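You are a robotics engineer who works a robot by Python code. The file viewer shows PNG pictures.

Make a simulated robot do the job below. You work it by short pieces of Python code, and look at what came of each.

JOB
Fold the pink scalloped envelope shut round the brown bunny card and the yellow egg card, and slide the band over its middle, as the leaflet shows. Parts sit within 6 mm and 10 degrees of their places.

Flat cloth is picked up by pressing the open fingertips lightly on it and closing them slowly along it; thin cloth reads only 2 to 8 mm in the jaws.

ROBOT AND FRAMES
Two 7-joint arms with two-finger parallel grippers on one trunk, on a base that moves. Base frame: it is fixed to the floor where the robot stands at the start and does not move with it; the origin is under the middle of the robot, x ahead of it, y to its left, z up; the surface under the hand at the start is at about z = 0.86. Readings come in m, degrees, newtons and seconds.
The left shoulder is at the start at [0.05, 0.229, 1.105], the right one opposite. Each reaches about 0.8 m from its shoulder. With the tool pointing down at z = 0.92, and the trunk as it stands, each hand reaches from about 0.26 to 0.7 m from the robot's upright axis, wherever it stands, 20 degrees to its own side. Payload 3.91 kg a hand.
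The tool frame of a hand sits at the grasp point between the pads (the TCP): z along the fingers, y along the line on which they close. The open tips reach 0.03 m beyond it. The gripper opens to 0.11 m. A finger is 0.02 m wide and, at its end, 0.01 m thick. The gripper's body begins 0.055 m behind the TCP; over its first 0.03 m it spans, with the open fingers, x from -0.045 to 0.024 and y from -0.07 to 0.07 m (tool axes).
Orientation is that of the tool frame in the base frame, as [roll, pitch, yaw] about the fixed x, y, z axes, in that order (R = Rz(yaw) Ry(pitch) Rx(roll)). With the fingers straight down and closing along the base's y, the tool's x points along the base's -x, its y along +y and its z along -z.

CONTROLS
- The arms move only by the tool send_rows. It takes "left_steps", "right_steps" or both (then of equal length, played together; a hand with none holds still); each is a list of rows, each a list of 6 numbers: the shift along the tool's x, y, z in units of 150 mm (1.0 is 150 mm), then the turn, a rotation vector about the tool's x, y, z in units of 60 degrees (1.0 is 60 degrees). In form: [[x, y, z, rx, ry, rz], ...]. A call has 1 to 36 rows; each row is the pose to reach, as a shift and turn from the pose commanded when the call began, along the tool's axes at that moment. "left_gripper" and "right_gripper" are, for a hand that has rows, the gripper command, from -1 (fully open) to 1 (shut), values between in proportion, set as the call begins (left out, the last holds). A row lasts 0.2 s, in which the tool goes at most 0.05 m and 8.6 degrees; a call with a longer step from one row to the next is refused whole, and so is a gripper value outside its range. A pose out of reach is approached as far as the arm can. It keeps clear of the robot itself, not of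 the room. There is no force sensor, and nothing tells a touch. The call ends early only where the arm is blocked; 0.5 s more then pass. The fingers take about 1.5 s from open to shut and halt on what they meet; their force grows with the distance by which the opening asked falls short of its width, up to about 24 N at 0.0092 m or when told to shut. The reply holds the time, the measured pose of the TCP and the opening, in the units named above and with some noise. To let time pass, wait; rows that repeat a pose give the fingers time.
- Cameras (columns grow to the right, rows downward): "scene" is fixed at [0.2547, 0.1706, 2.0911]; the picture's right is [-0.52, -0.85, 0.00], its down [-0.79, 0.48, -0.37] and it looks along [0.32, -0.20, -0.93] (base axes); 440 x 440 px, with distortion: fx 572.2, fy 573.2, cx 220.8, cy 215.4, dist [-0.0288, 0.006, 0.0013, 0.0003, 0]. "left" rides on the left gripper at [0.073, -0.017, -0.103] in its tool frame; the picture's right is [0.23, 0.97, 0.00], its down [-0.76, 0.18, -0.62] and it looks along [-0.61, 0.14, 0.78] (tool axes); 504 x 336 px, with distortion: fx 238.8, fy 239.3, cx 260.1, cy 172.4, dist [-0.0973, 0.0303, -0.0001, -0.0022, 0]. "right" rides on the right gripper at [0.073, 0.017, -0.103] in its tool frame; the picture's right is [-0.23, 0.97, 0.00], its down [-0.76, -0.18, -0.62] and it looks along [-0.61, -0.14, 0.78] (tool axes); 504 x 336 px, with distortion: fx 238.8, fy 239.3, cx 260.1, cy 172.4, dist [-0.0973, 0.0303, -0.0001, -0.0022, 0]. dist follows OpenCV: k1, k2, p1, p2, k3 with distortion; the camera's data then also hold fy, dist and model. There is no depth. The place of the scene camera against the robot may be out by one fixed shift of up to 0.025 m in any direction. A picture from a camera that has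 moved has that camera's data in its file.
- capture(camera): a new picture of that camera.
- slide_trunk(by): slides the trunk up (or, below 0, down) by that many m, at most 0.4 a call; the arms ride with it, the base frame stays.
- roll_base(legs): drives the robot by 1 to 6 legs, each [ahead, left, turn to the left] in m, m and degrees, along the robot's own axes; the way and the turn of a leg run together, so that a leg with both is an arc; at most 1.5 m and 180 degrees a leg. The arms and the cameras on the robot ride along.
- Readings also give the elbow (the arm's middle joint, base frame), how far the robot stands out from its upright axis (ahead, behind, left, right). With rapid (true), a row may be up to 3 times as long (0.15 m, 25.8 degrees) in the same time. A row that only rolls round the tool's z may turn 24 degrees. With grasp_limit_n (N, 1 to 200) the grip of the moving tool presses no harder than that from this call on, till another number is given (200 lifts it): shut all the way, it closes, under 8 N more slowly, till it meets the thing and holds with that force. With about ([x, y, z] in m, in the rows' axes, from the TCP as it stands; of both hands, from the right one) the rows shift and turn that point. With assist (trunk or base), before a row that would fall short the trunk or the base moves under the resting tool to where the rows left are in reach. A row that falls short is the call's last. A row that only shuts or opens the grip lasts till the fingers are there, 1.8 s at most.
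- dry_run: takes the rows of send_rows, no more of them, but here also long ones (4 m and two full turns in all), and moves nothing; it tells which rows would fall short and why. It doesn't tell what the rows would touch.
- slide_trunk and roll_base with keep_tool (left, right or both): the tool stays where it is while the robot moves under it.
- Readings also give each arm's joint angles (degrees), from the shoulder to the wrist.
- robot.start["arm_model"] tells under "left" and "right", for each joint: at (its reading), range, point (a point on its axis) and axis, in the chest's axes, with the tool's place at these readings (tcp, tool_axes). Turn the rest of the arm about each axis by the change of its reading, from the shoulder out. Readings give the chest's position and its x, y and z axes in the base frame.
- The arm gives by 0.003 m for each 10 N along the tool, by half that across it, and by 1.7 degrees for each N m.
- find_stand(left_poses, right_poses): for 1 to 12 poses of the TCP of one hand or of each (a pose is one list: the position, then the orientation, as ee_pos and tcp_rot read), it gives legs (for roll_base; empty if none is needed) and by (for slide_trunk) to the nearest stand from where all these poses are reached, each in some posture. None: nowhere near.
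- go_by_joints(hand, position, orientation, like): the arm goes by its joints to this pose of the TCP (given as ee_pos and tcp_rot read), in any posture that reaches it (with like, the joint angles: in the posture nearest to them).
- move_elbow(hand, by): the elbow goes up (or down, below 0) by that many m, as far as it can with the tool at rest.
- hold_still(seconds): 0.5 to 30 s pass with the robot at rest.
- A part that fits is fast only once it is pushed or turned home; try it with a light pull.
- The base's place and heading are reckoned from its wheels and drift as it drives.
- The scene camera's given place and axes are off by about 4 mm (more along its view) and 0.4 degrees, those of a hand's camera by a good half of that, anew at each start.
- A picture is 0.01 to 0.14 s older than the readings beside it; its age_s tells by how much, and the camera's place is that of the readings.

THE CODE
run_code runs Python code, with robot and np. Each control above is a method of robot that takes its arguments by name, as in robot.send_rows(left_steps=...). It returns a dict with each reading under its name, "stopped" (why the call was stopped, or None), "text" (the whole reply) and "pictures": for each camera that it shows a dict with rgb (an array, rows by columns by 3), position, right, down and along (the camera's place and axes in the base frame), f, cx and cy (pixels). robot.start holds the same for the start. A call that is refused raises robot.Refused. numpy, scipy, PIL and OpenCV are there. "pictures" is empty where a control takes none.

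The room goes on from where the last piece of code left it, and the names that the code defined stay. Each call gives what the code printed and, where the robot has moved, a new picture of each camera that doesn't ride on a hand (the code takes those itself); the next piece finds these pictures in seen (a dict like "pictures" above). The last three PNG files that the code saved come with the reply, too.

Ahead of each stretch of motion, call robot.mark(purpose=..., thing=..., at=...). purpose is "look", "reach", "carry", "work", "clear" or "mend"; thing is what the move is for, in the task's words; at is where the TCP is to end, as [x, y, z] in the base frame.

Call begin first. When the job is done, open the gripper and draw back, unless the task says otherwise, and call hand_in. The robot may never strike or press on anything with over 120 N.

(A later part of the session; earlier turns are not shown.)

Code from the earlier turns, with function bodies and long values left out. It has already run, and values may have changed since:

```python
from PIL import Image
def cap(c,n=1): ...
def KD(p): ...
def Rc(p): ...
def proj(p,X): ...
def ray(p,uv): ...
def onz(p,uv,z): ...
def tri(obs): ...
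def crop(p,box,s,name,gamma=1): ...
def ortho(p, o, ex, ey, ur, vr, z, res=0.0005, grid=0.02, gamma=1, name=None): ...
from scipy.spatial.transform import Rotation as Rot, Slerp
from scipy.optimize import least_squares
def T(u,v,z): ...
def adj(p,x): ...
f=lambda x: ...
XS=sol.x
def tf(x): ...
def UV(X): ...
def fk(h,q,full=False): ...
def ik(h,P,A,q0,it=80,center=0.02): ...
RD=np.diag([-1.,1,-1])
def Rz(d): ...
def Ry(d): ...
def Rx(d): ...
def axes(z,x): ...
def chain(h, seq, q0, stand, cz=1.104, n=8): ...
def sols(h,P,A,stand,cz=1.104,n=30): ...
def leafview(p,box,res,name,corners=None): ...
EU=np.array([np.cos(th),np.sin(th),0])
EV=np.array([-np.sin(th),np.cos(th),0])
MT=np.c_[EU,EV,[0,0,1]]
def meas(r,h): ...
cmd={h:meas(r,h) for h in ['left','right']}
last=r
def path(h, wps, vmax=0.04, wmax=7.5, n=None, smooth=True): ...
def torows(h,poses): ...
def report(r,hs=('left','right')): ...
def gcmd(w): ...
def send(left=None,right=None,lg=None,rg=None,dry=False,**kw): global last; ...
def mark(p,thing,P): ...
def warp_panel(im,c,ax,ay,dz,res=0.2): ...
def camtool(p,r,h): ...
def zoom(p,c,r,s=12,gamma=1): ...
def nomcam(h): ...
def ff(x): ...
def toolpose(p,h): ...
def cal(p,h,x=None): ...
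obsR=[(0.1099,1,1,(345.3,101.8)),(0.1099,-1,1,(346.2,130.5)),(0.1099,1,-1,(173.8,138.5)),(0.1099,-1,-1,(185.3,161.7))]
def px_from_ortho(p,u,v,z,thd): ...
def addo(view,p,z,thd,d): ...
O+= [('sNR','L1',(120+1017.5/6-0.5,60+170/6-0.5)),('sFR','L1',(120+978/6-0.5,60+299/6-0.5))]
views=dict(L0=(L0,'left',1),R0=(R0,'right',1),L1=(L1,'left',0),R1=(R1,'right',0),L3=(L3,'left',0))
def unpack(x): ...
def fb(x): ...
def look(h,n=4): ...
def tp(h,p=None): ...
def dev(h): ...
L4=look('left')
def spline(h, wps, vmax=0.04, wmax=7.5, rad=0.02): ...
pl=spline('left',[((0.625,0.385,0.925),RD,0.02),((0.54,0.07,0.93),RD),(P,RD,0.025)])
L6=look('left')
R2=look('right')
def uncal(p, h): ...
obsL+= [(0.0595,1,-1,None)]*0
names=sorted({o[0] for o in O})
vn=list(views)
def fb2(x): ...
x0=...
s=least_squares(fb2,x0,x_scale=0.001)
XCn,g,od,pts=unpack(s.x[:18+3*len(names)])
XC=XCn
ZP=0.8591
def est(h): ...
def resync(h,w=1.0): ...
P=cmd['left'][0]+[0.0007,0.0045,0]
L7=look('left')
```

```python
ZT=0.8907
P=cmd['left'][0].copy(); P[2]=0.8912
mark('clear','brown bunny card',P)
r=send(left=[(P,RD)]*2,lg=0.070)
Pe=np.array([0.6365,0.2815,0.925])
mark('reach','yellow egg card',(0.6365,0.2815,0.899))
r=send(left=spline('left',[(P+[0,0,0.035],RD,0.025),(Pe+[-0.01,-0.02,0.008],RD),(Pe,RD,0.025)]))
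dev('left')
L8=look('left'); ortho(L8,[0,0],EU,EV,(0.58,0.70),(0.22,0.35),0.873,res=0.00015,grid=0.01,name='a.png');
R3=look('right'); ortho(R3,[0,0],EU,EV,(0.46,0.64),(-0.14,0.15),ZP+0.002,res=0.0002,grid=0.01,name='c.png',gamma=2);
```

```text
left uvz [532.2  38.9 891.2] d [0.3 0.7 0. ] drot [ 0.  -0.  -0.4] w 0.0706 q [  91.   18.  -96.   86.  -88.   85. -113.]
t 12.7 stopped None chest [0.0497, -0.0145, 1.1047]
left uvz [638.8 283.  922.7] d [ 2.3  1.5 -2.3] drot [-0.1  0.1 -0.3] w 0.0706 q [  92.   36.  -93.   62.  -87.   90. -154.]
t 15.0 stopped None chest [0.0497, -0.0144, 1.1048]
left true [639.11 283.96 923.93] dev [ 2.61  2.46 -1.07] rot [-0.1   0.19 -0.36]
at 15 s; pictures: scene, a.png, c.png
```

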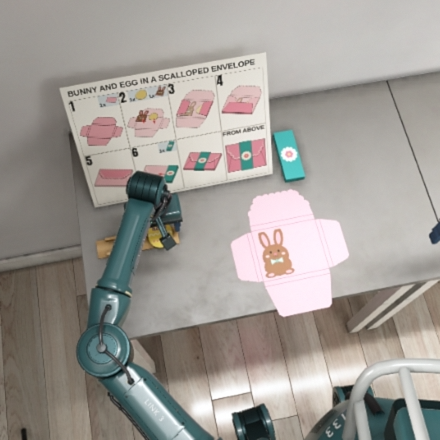

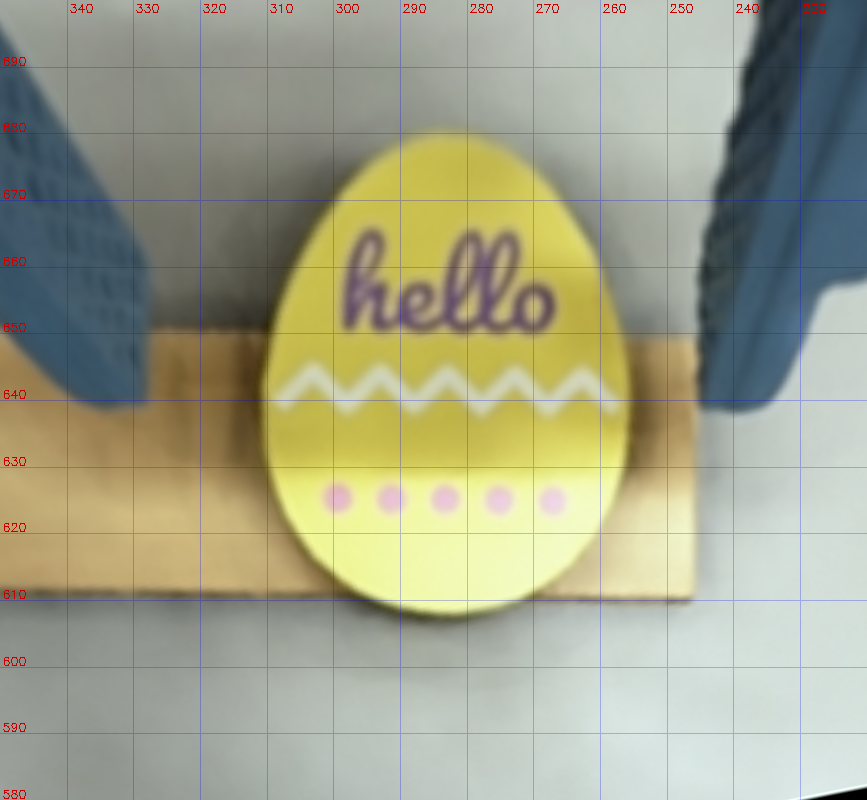

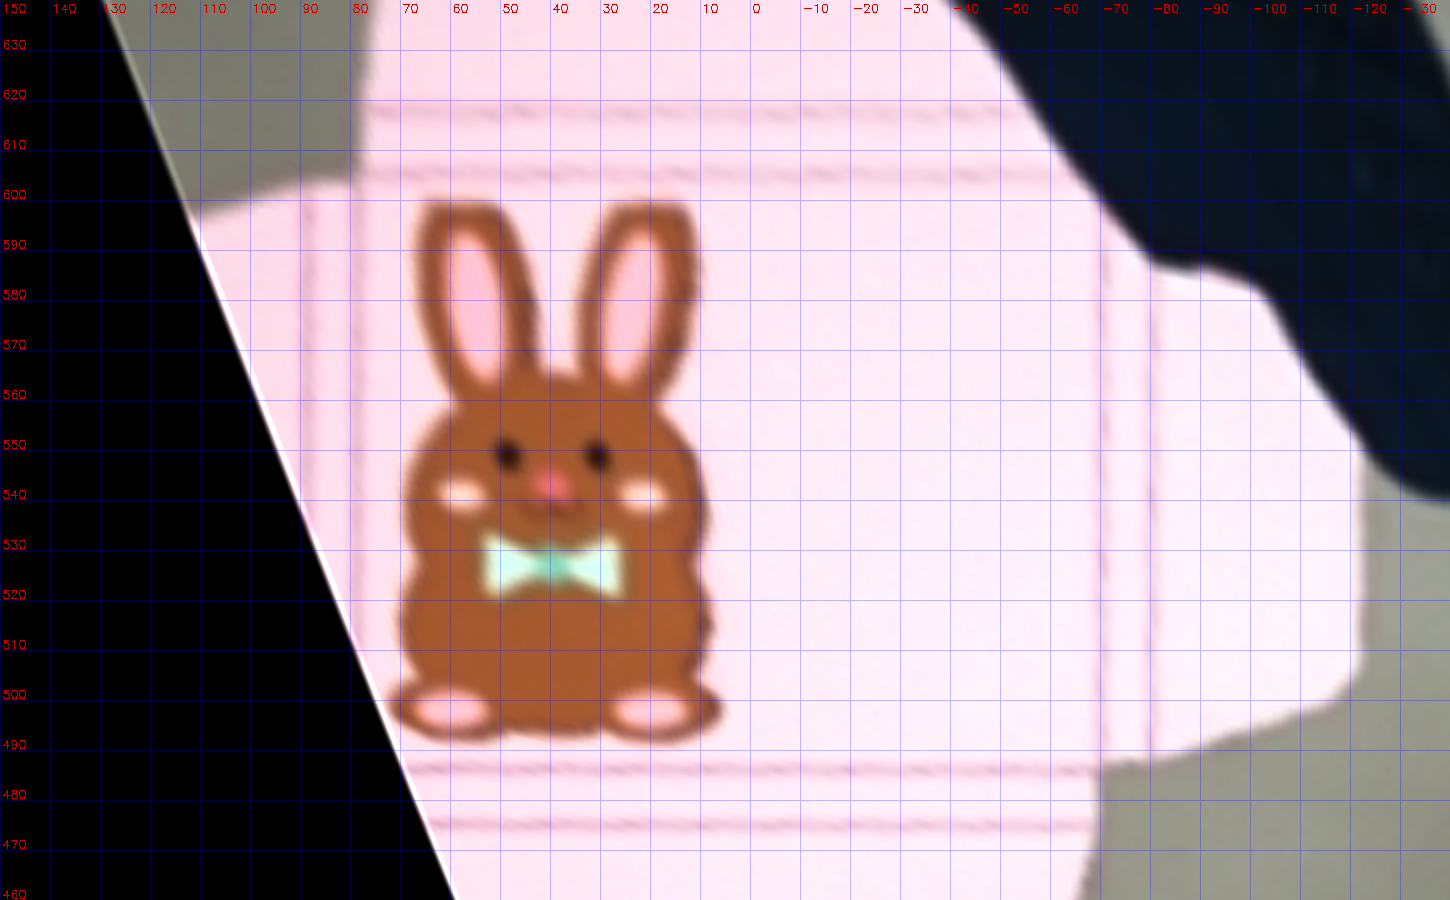

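```python
resync('left',0.8)
Pt,_=tp('left')
P=cmd['left'][0]+np.array([0.640,0.283,0.8993])-Pt
r=send(left=path('left',[(P,RD,0.013)]))
dev('left')
r=send(left=[(P,RD)],lg=0.0,grasp_limit_n=8)
dev('left')
L9=look('left'); crop(L9,(120,20,420,220),4,'a.png')
ortho(L9,[0,0],EU,EV,(0.58,0.70),(0.22,0.35),0.873,res=0.00015,grid=0.01,name='b.png');
```

```text
left uvz [640.6 282.7 899.5] d [1.2 0.6 0.5] drot [ 0.   0.1 -0.3] w 0.0706 q [  90.   36.  -93.   62.  -88.   87. -154.]
t 15.8 stopped None chest [0.0497, -0.0144, 1.1048]
left true [641.52 282.51 899.95] dev [2.18 0.38 0.92] rot [ 0.01  0.12 -0.28]
left uvz [640.5 282.8 899.4] d [1.2 0.7 0.4] drot [ 0.   0.1 -0.3] w 0.0536 q [  90.   36.  -93.   62.  -88.   87. -154.]
t 17.3 stopped None chest [0.0497, -0.0144, 1.1048]
left true [641.39 282.6  899.85] dev [2.06 0.47 0.83] rot [ 0.01  0.12 -0.27]
at 17 s; pictures: scene, a.png, b.png
```

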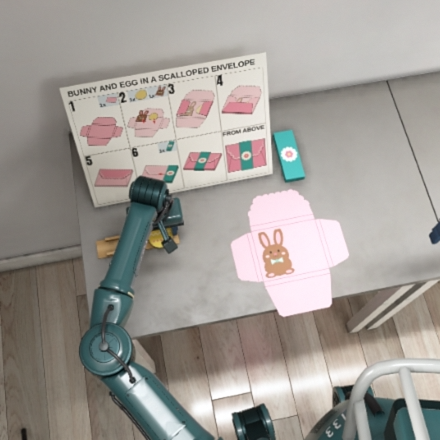

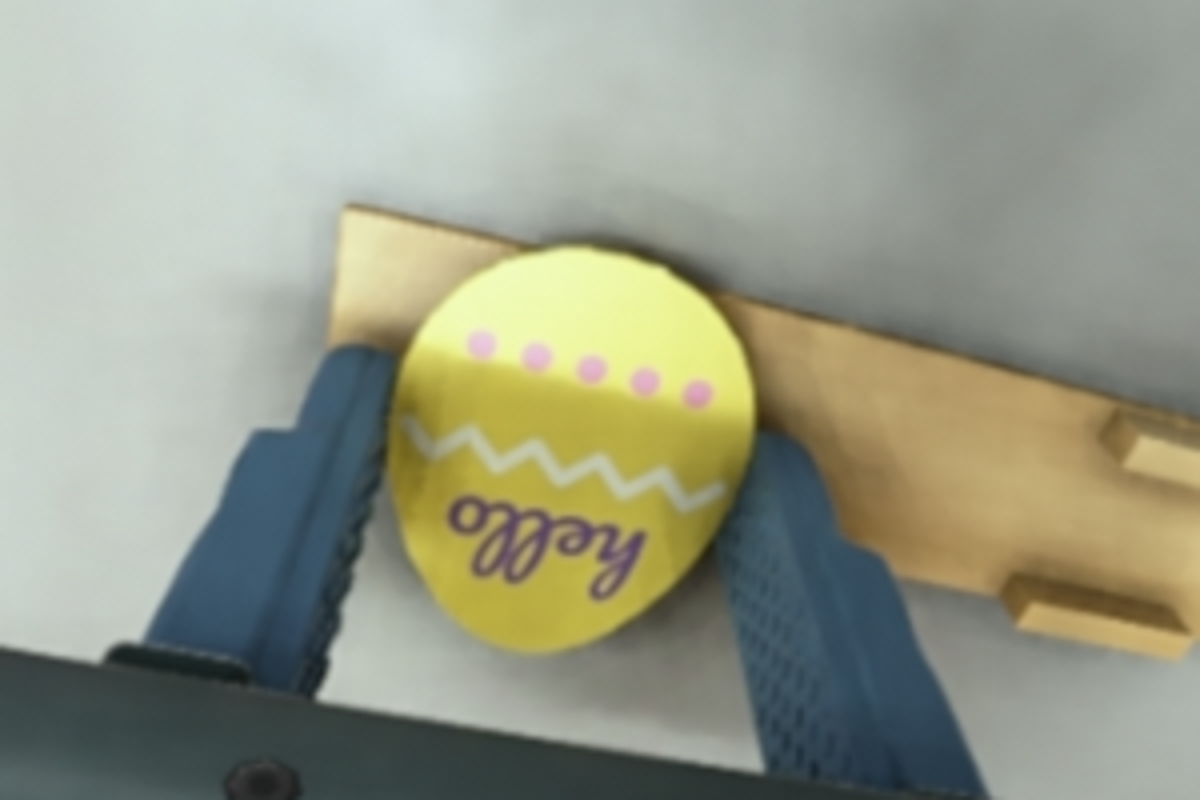

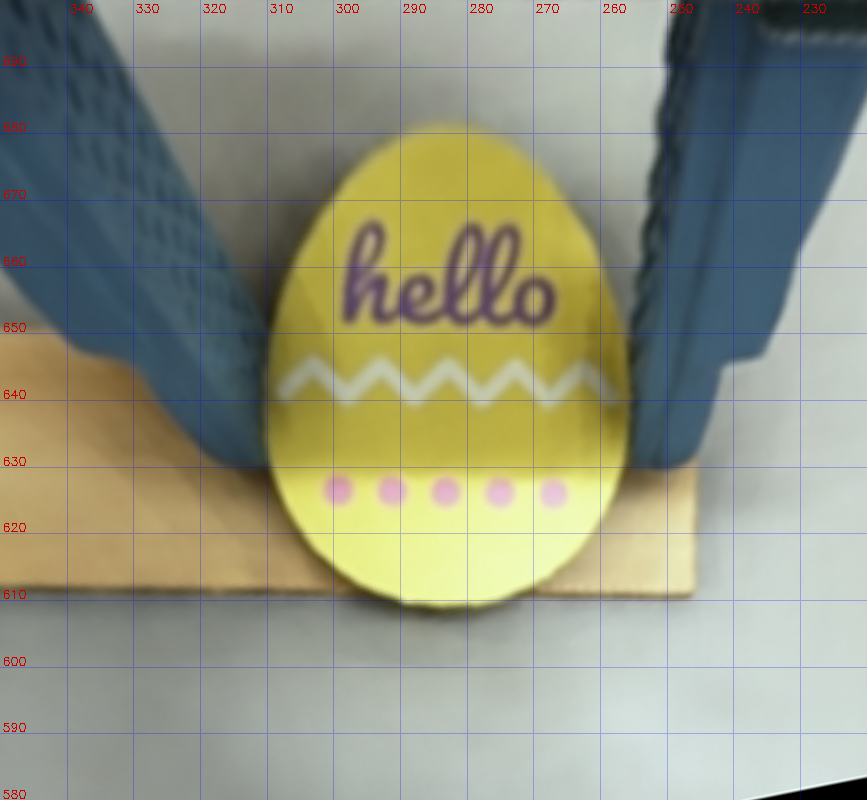

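```python
resync('left',0.7)
mark('carry','yellow egg card',(0.5427,-0.0304,0.8935))
P0=cmd['left'][0]; P=np.array((0.5425,-0.0304,0.902))
r=send(left=spline('left',[(P0+[-0.003,-0.003,0.026],RD,0.018),((0.55,-0.005,0.927),RD),(P,RD,0.022)]))
dev('left')
L10=look('left')
ortho(L10,[0,0],EU,EV,(0.46,0.64),(-0.14,0.15),ZP,res=0.0002,grid=0.01,name='b.png');
```

```text
left uvz [542.5 -30.1 904.3] d [0.  0.3 2.3] drot [0.2 0.2 0.2] w 0.0536 q [  91.    5.  -94.   73.  -88.   87. -112.]
t 20.0 stopped None chest [0.0477, -0.0146, 1.1054]
left true [543.66 -31.93 902.99] dev [ 1.16 -1.53  0.99] rot [ 0.19 -0.02  0.13]
at 20 s; pictures: scene, b.png
```

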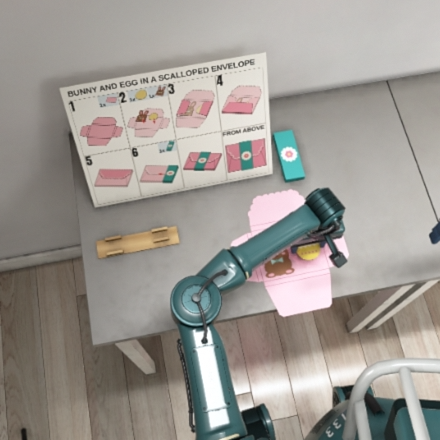

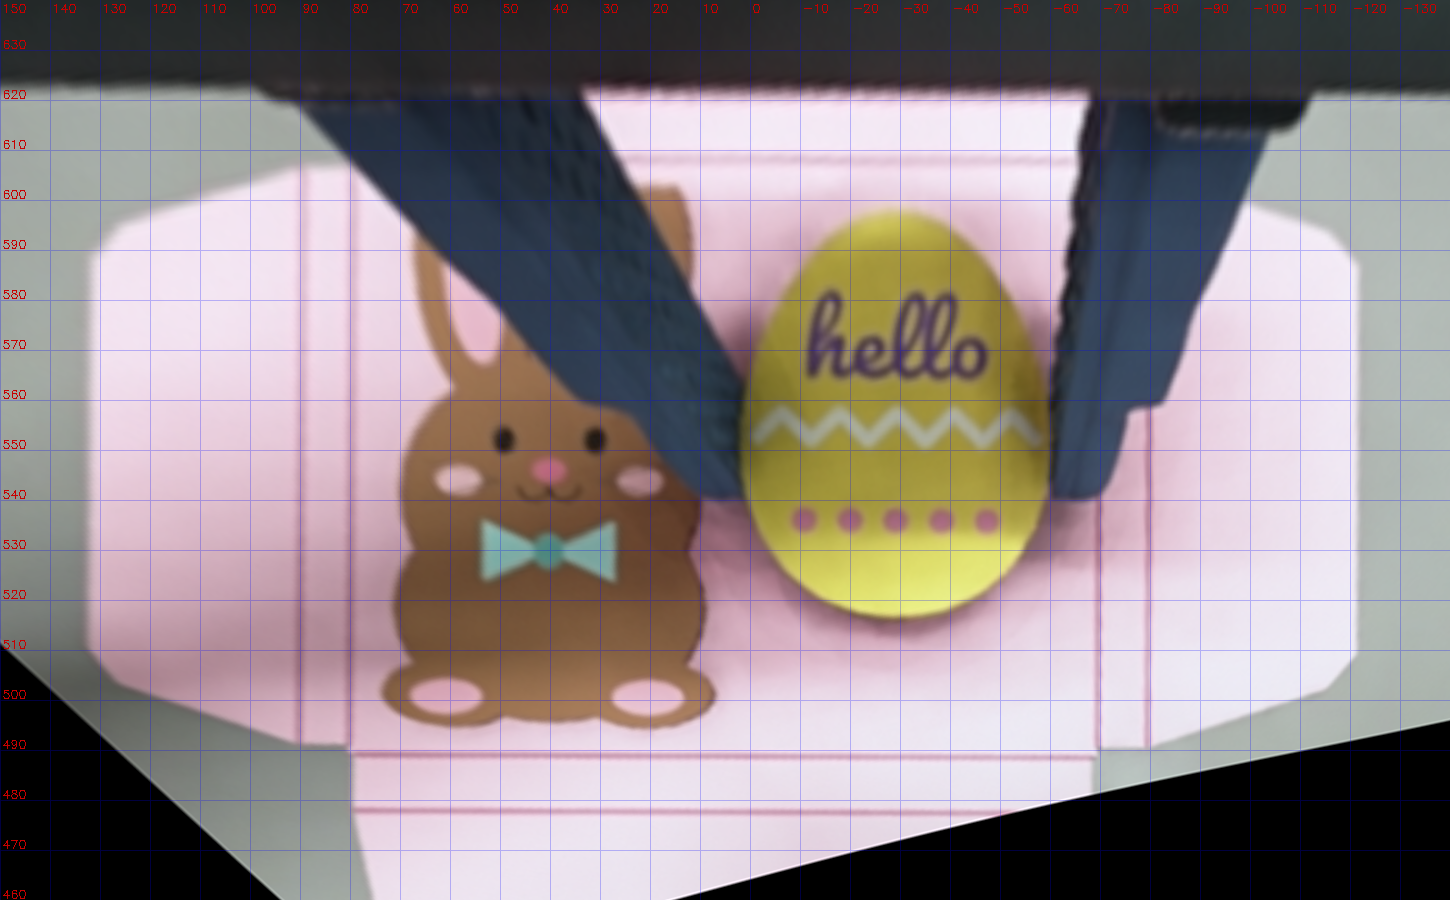

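```python
resync('left',0.8)
P=cmd['left'][0]+[0.0007,0.0004,0]; P[2]=0.8916
r=send(left=path('left',[(P,RD,0.006)]))
dev('left')
mark('clear','yellow egg card',P)
r=send(left=[(P,RD)],lg=0.058)
L11=look('left')
ortho(L11,[0,0],EU,EV,(0.46,0.64),(-0.14,0.15),ZP,res=0.0002,grid=0.01,name='b.png');
```

```text
left uvz [543.2 -29.4 891.5] d [-0.4  1.1 -0.1] drot [0.1 0.2 0.2] w 0.0536 q [  90.    5.  -95.   72.  -88.   86. -112.]
t 20.7 stopped None chest [0.0477, -0.0146, 1.1055]
left true [544.35 -30.39 891.2 ] dev [ 0.68  0.1  -0.4 ] rot [0.06 0.02 0.24]
left uvz [543.1 -29.3 891.5] d [-0.6  1.1 -0.1] drot [ 0.1 -0.1  0.2] w 0.0576 q [  90.    5.  -95.   72.  -89.   86. -112.]
t 21.3 stopped None chest [0.0475, -0.0146, 1.1055]
at 21 s; pictures: scene, b.png
```

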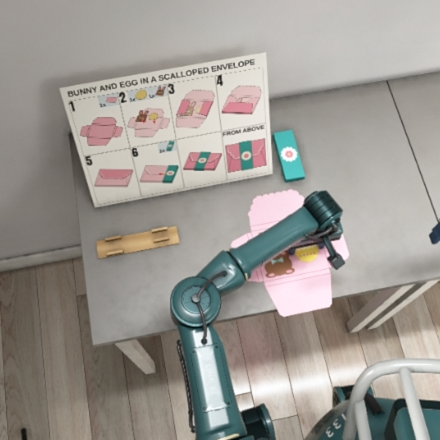

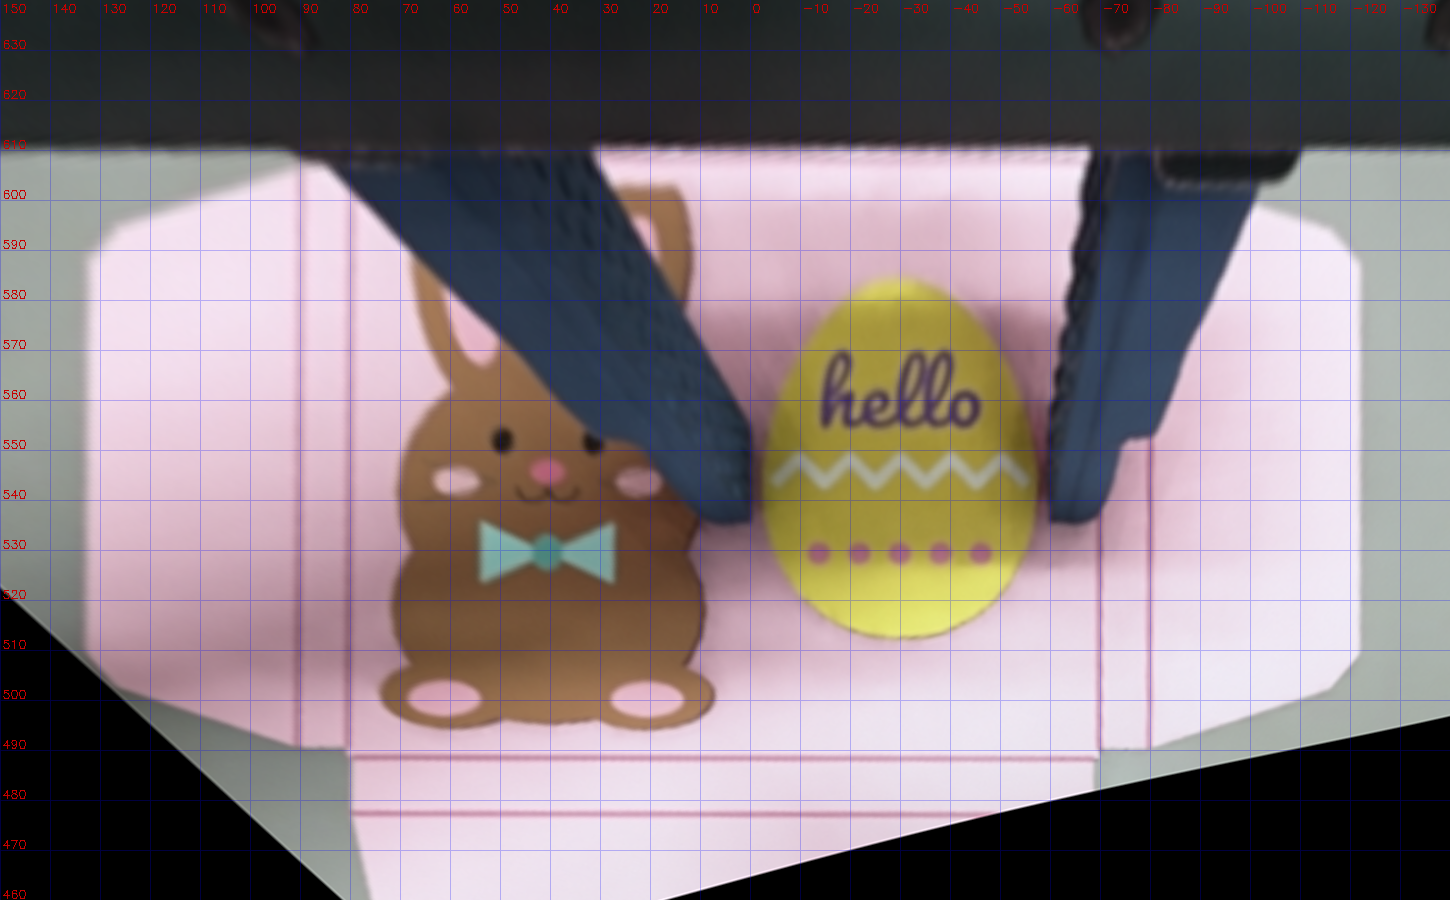

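```python
UC,VC=0.547,0.0055
def side_ori(s,lean):  # s=+1 left, -1 right ; lean>0: top of hand leans outward
    return Rx(-s*lean)@Rz(90*s)@RD
EDGE=np.array([0.0100,0,0.0310])   # leading bottom edge of the fingers, tool frame
def side_pose(s,d,z,lean):
    A=side_ori(s,lean); return np.array([UC,VC+s*d,z])-A@EDGE,A
ZTAB=ZT-0.0310-0.0006
Pl,Al=side_pose(1,0.133,ZTAB+0.012,-1.5); print(Pl,Al.round(2))
P0=cmd['left'][0]
mark('reach','left side flap',side_pose(1,0.128,ZTAB,-1.5)[0])
r=send(left=path('left',[(P0+[0,0,0.014],RD,0.014)])+[] if False else spline('left',[(P0+[0,0,0.022],RD,0.011),(Pl+[0,-0.02,0.02],side_ori(1,-1.5)@Rz(10)),(Pl,Al,0.02)]),)
dev('left')
Pr,Ar=side_pose(-1,0.136,ZTAB+0.06,-1.5)
q,ep,er,el=ik('right',Pr-[0.051,0.002,1.105],Ar,[94,30,-99,93,-87,83,-35]); print(q.round(0),ep,er,el)
# joint-space straight line: where does the tool go?
q0=np.array(last['right_joint angles'])
for s_ in np.linspace(0,1,9):
    p,a,pts_,_=fk('right',q0+(q-q0)*s_,True); print((p+[0.051,0.002,1.105]).round(3),a[:,2].round(2),(pts_[3]+[0.051,0.002,1.105]).round(2))
L12=look('left'); crop(L12,(0,0,504,336),3,'a.png')
```

```text
[0.547      0.14768509 0.90235115] [[-0.   -1.    0.  ]
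 [-1.    0.    0.03]
 [-0.03  0.   -1.  ]]
left uvz [546.4 147.9 899.3] d [-0.6  0.2 -3.1] drot [ 0.    0.2  -0.09] w 0.0576 q [ 94.  33. -98.  91. -88.  86. -32.]
t 24.9 stopped None chest [0.0493, -0.0146, 1.1024]
left true [547.65 148.27 900.58] dev [ 0.65  0.59 -1.77] rot [-0.07  0.09 -0.06]
[ 102.   32. -101.   91.  -80.   87.  -33.] 2.3055512673781017e-16 3.131630178773411e-14 [ 0.31725147 -0.37749358  0.05492739]
[ 0.443 -0.275  1.119] [-0.  0. -1.] [ 0.19 -0.44  1.31]
[ 0.434 -0.372  1.118] [ 0.09  0.12 -0.99] [ 0.13 -0.49  1.27]
[ 0.423 -0.429  1.079] [ 0.15  0.26 -0.95] [ 0.1  -0.52  1.21]
[ 0.43  -0.435  1.021] [ 0.15  0.41 -0.9 ] [ 0.11 -0.54  1.14]
[ 0.456 -0.394  0.97 ] [ 0.1   0.52 -0.85] [ 0.14 -0.53  1.08]
[ 0.489 -0.32   0.94 ] [-0.01  0.56 -0.83] [ 0.21 -0.51  1.05]
[ 0.514 -0.239  0.931] [-0.1   0.48 -0.87] [ 0.28 -0.48  1.06]
[ 0.53  -0.174  0.935] [-0.11  0.27 -0.96] [ 0.33 -0.43  1.1 ]
[ 0.547 -0.14   0.95 ] [-0.   -0.03 -1.  ] [ 0.37 -0.38  1.16]
at 25 s; pictures: scene, a.png
```

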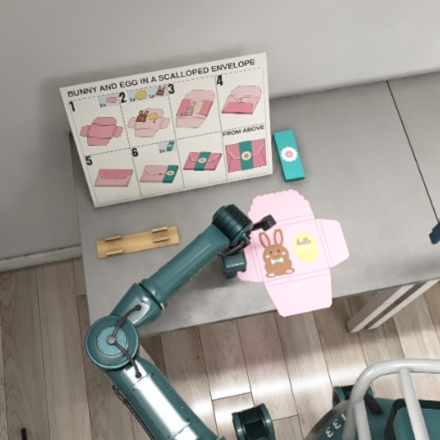

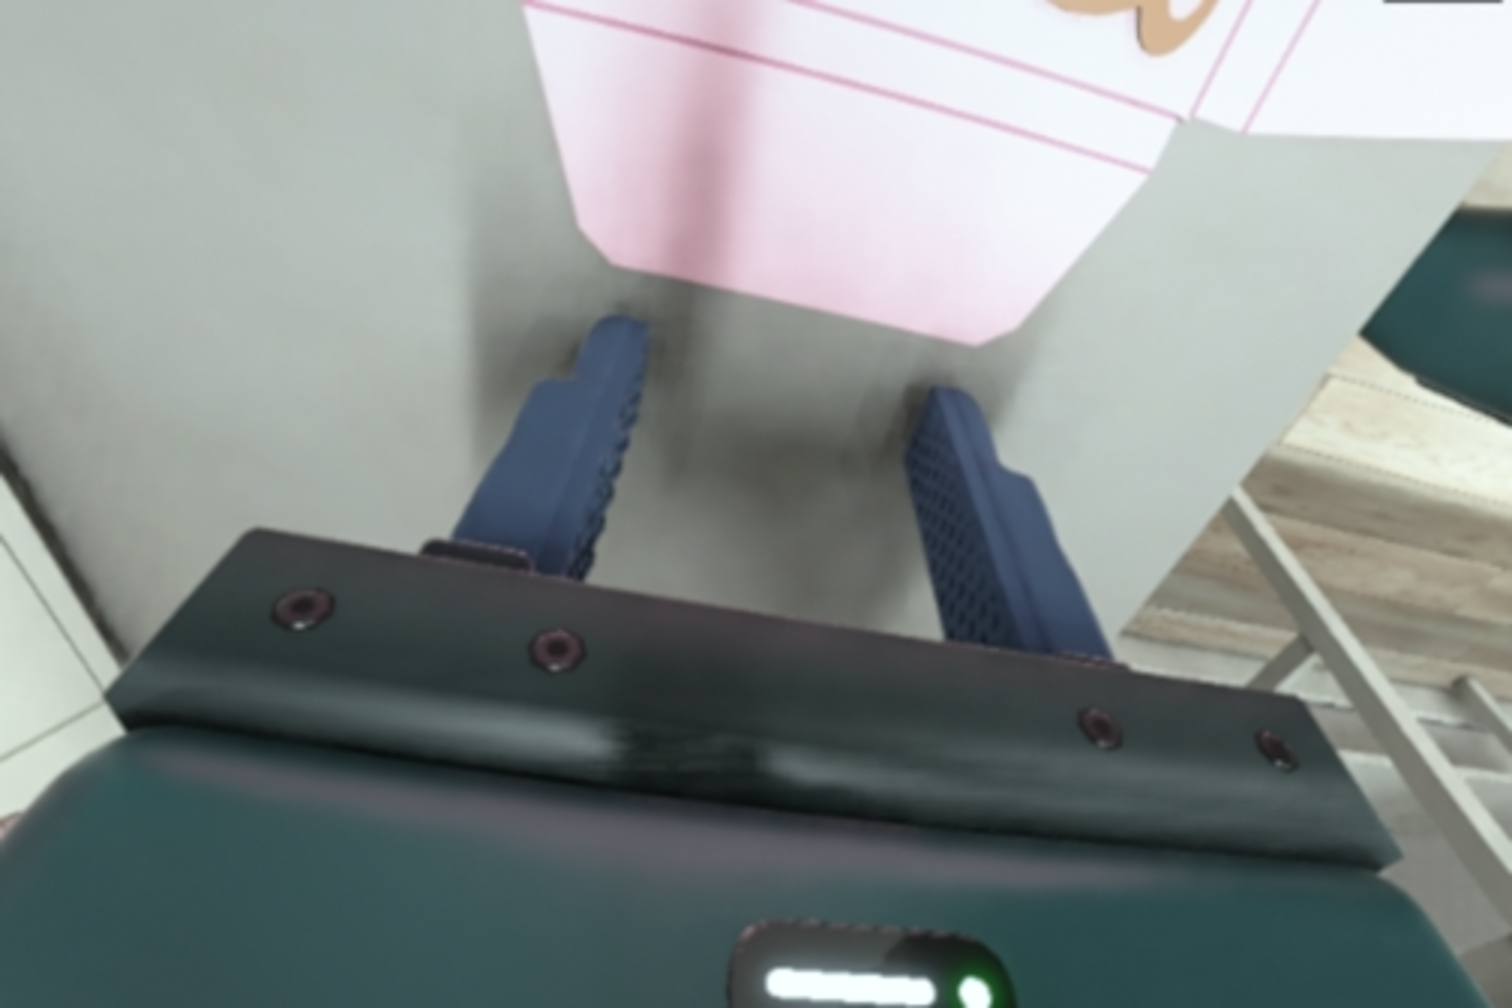

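```python
def gbj(h,P,A,like):
    global last
    r=robot.go_by_joints(hand=h,position=[float(x) for x in MT@P],orientation=[float(x) for x in Rot.from_matrix(MT@A).as_euler('xyz',degrees=True)],like=[float(x) for x in like])
    last=r; cmd[h]=(np.array(P,float),A); report(r); return r
Pr,Ar=side_pose(-1,0.140,ZTAB+0.08,-1.5)
mark('reach','right side flap',side_pose(-1,0.128,ZTAB,-1.5)[0])
r=gbj('right',Pr,Ar,[102,32,-101,91,-80,87,-33])
dev('left'); dev('right')
R4=look('right'); crop(R4,(0,0,504,336),3,'a.png')
```

```text
left uvz [546.5 148.  899.4] d [-0.5  0.4 -3. ] drot [ 0.    0.2  -0.09] w 0.0576 q [ 93.  33. -98.  91. -88.  85. -32.]
right uvz [ 547.3 -142.5  971.5] d [0.3 1.2 1.1] drot [-0.2  0.  -0.2] w 0.1099 q [102.  33. -97.  90. -81.  91. -33.]
t 29.7 stopped None chest [0.0496, -0.0132, 1.1053]
left true [547.7  148.3  900.69] dev [ 0.7   0.61 -1.66] rot [-0.14  0.11  0.  ]
right true [ 545.34 -142.84  970.39] dev [-1.66  0.85  0.04] rot [-0.22  0.17 -0.07]
at 30 s; pictures: scene, a.png
```

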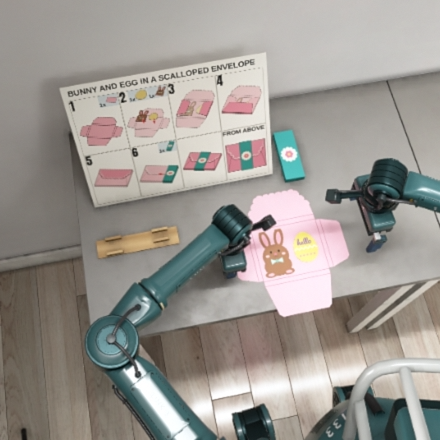

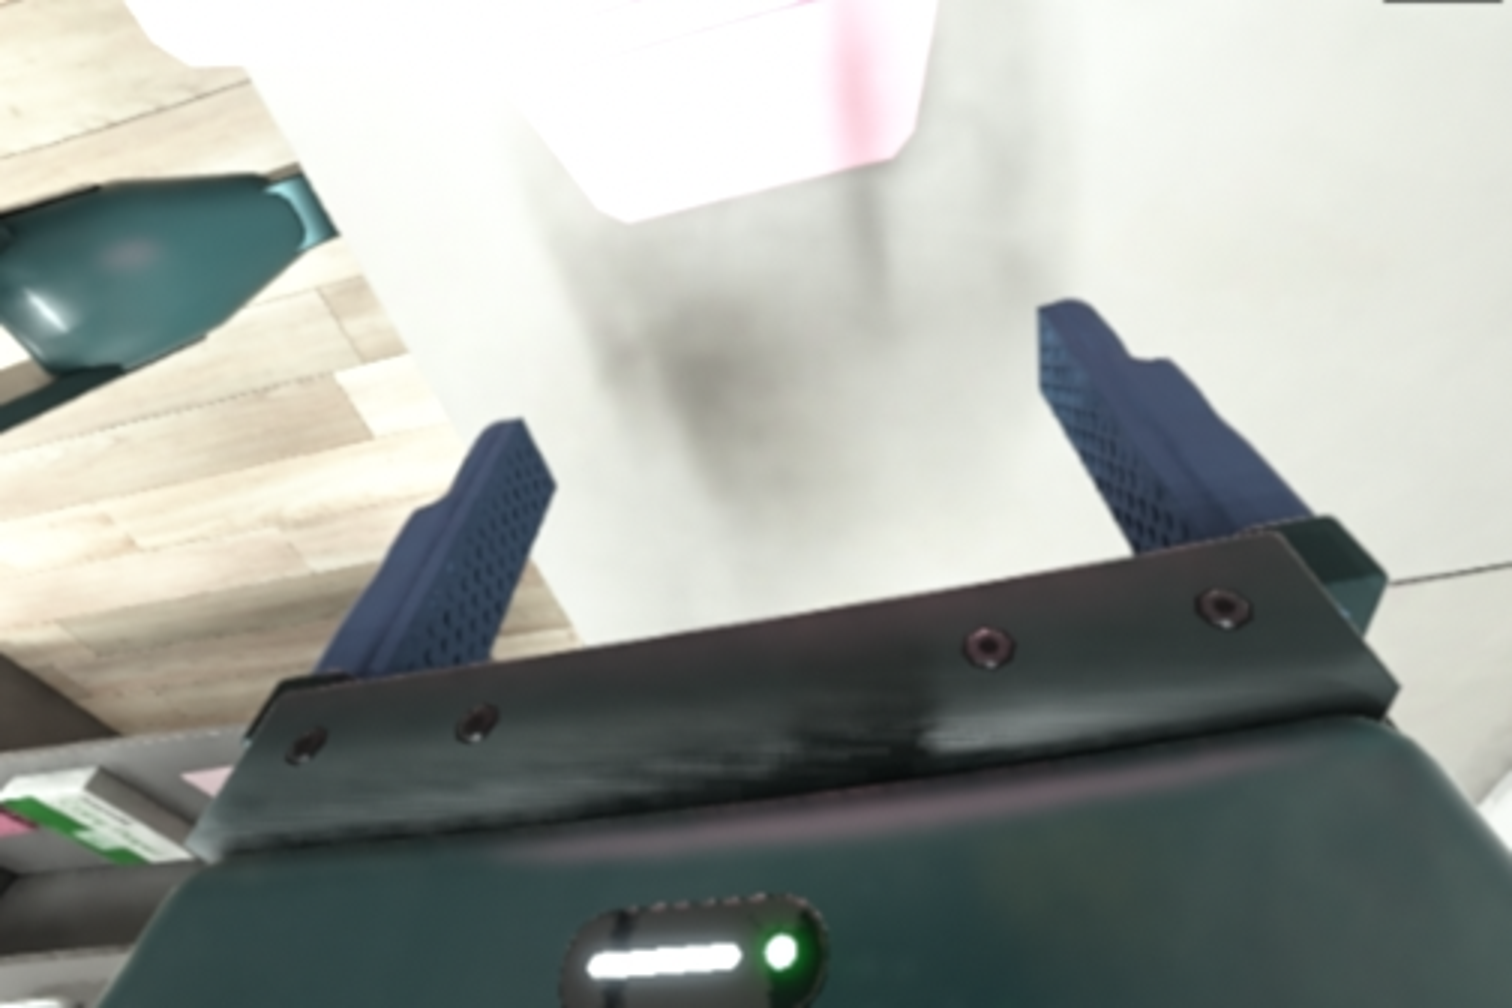

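```python
resync('left'); resync('right',0.5)
Pl,Al=side_pose(1,0.1303,ZTAB-0.001,-1.5); Pr,Ar=side_pose(-1,0.1303,ZTAB-0.001,-1.5)
pr=path('right',[(Pr+[0,0,0.008],Ar,0.025),(Pr,Ar,0.004)])
pl=path('left',[(Pl,Al,0.0111/len(pr)+1e-4)]); print(len(pl),len(pr))
r=send(left=pl,right=pr,lg=0.05,rg=0.05)
dev('left'); dev('right')
def views2(z=None,n=4,names=('a.png','b.png')):
    global LL,RR
    LL=look('left',n); RR=look('right',n)
    a=Image.fromarray(LL['rgb'][:230,60:460]).resize((1200,690),Image.BICUBIC); b=Image.fromarray((255*(RR['rgb'][:230,60:460]/255.)**1.6).astype(np.uint8)).resize((1200,690),Image.BICUBIC)
    Image.fromarray(np.vstack([np.array(a),np.array(b)])).save(names[0])
views2()
a=ortho(LL,[0,0],EU,EV,(0.495,0.60),(0.105,0.16),ZP,res=0.0001,grid=0.005); b=ortho(RR,[0,0],EU,EV,(0.495,0.60),(-0.15,-0.095),ZP,res=0.0001,grid=0.005,gamma=1.6)
Image.fromarray(np.hstack([a,b])).save('b.png')
```

```text
5 5
left uvz [546.7 144.8 890. ] d [-0.3 -0.2  0.6] drot [-0.1  0.1 -0.1] w 0.0518 q [ 92.  32. -98.  91. -89.  84. -32.]
right uvz [ 547.7 -134.8  889. ] d [ 0.7 -0.9 -0.4] drot [ 0.4 -0.1 -0.2] w 0.0496 q [  95.   32. -102.   91.  -86.   82.  -32.]
t 31.4 stopped None chest [0.0479, -0.0132, 1.1045]
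left true [546.53 144.19 890.34] dev [-0.47 -0.8   0.98] rot [-0.15 -0.03  0.07]
right true [ 545.56 -135.26  889.35] dev [-1.44 -1.27 -0.  ] rot [ 0.31  0.02 -0.2 ]
at 31 s; pictures: scene, a.png, b.png
```

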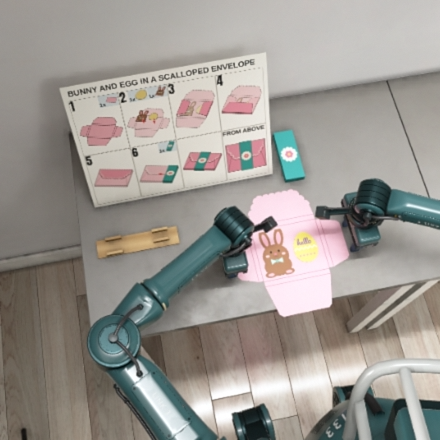

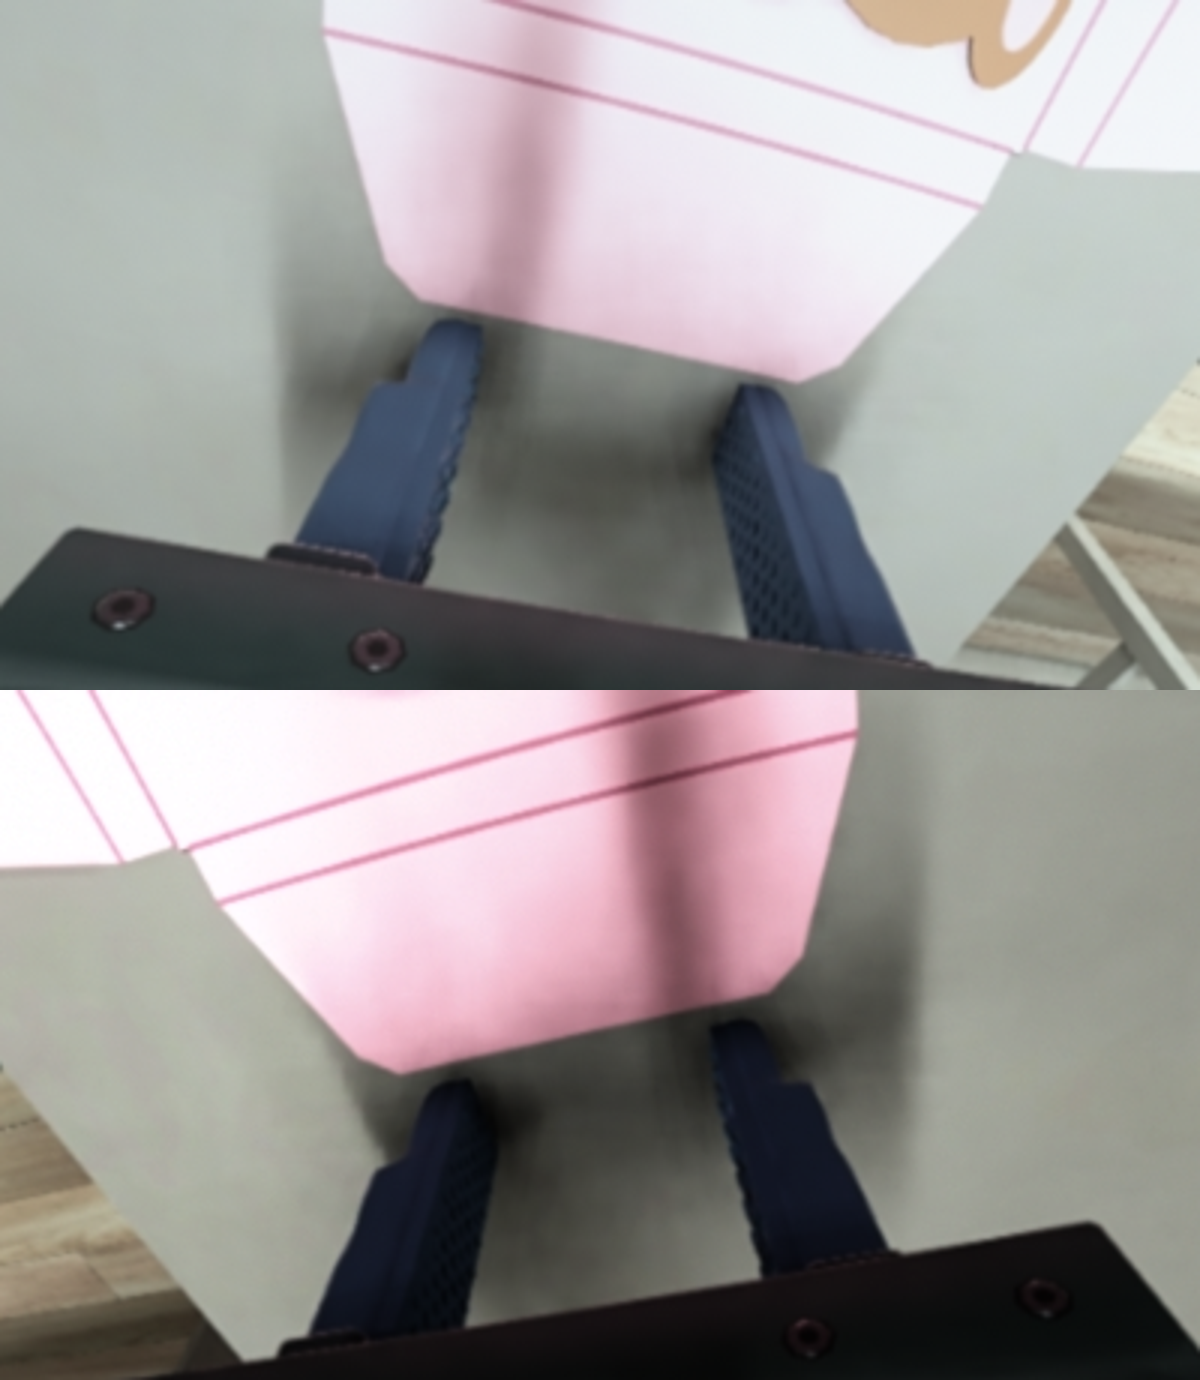

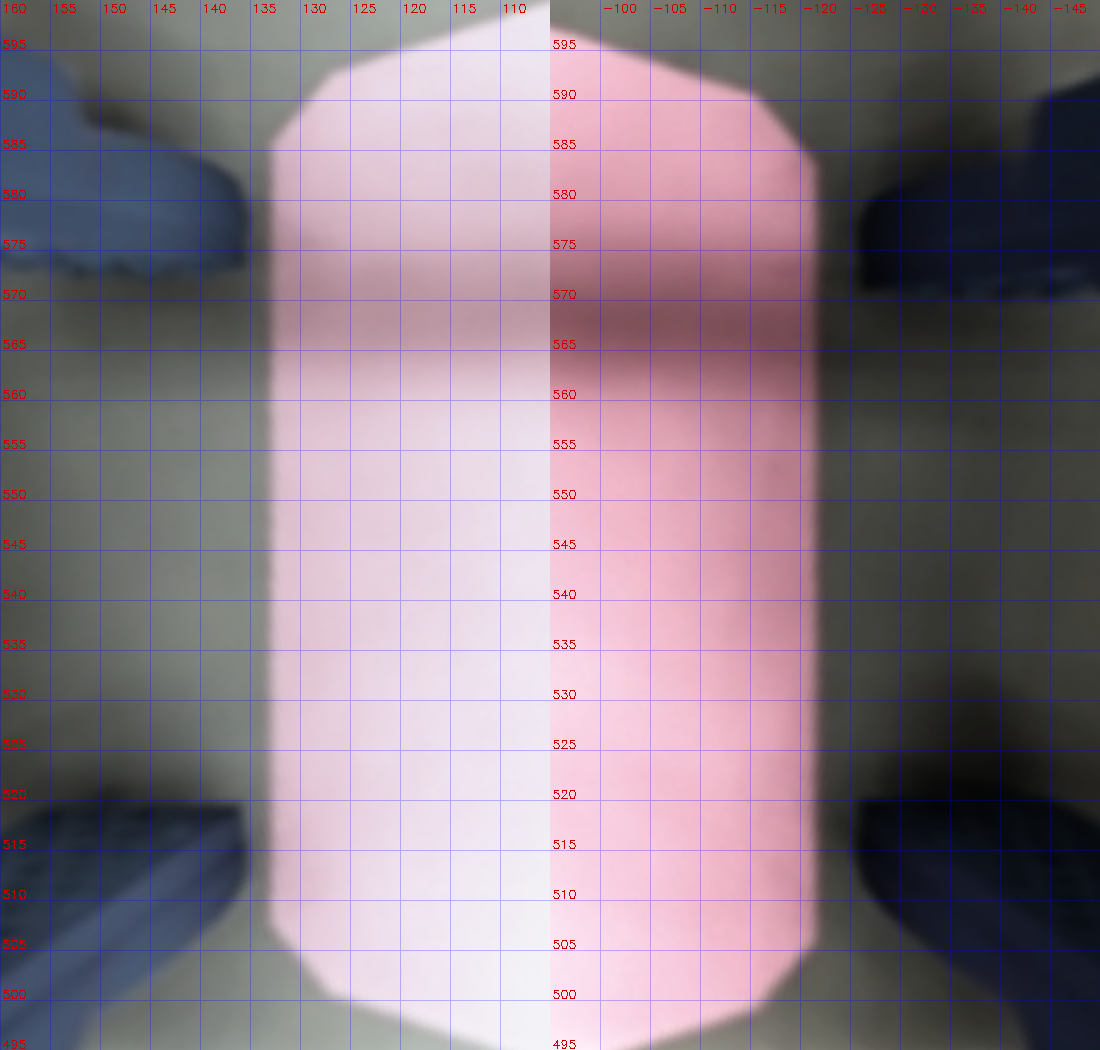

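```python
Pl0,Al=cmd['left']; Pr0,Ar=cmd['right']
Pl=Pl0+[0,-0.0034,0]; Pr=Pr0+[0,0.0048,-0.0009]
mark('work','side flaps',Pl)
r=send(left=[(Pl0+(Pl-Pl0)*s,Al) for s in (0.4,0.8,1)],right=[(Pr0+[0,0.001,-0.0009],Ar),(Pr0+[0,0.0035,-0.0009],Ar),(Pr,Ar)])
dev('left'); dev('right')
views2()
a=ortho(LL,[0,0],EU,EV,(0.495,0.60),(0.105,0.16),ZP,res=0.0001,grid=0.005); b=ortho(RR,[0,0],EU,EV,(0.495,0.60),(-0.15,-0.095),ZP,res=0.0001,grid=0.005,gamma=1.0)
Image.fromarray(np.hstack([a,b])).save('b.png')
```

```text
left uvz [546.8 140.8 889.8] d [-0.2 -0.8  0.4] drot [-0.  -0.  -0.1] w 0.0544 q [ 92.  32. -98.  91. -89.  84. -32.]
right uvz [ 547.7 -131.7  890.2] d [ 0.7 -2.5  1.7] drot [-0.2  0.  -0.1] w 0.0497 q [  95.   31. -102.   90.  -86.   82.  -31.]
t 33.0 stopped None chest [0.0478, -0.0134, 1.1044]
left true [547.22 139.9  890.04] dev [ 0.22 -1.68  0.69] rot [ 0.   -0.04 -0.11]
right true [ 546.75 -131.87  889.5 ] dev [-0.25 -2.69  1.05] rot [-0.27 -0.   -0.16]
at 33 s; pictures: scene, a.png, b.png
```

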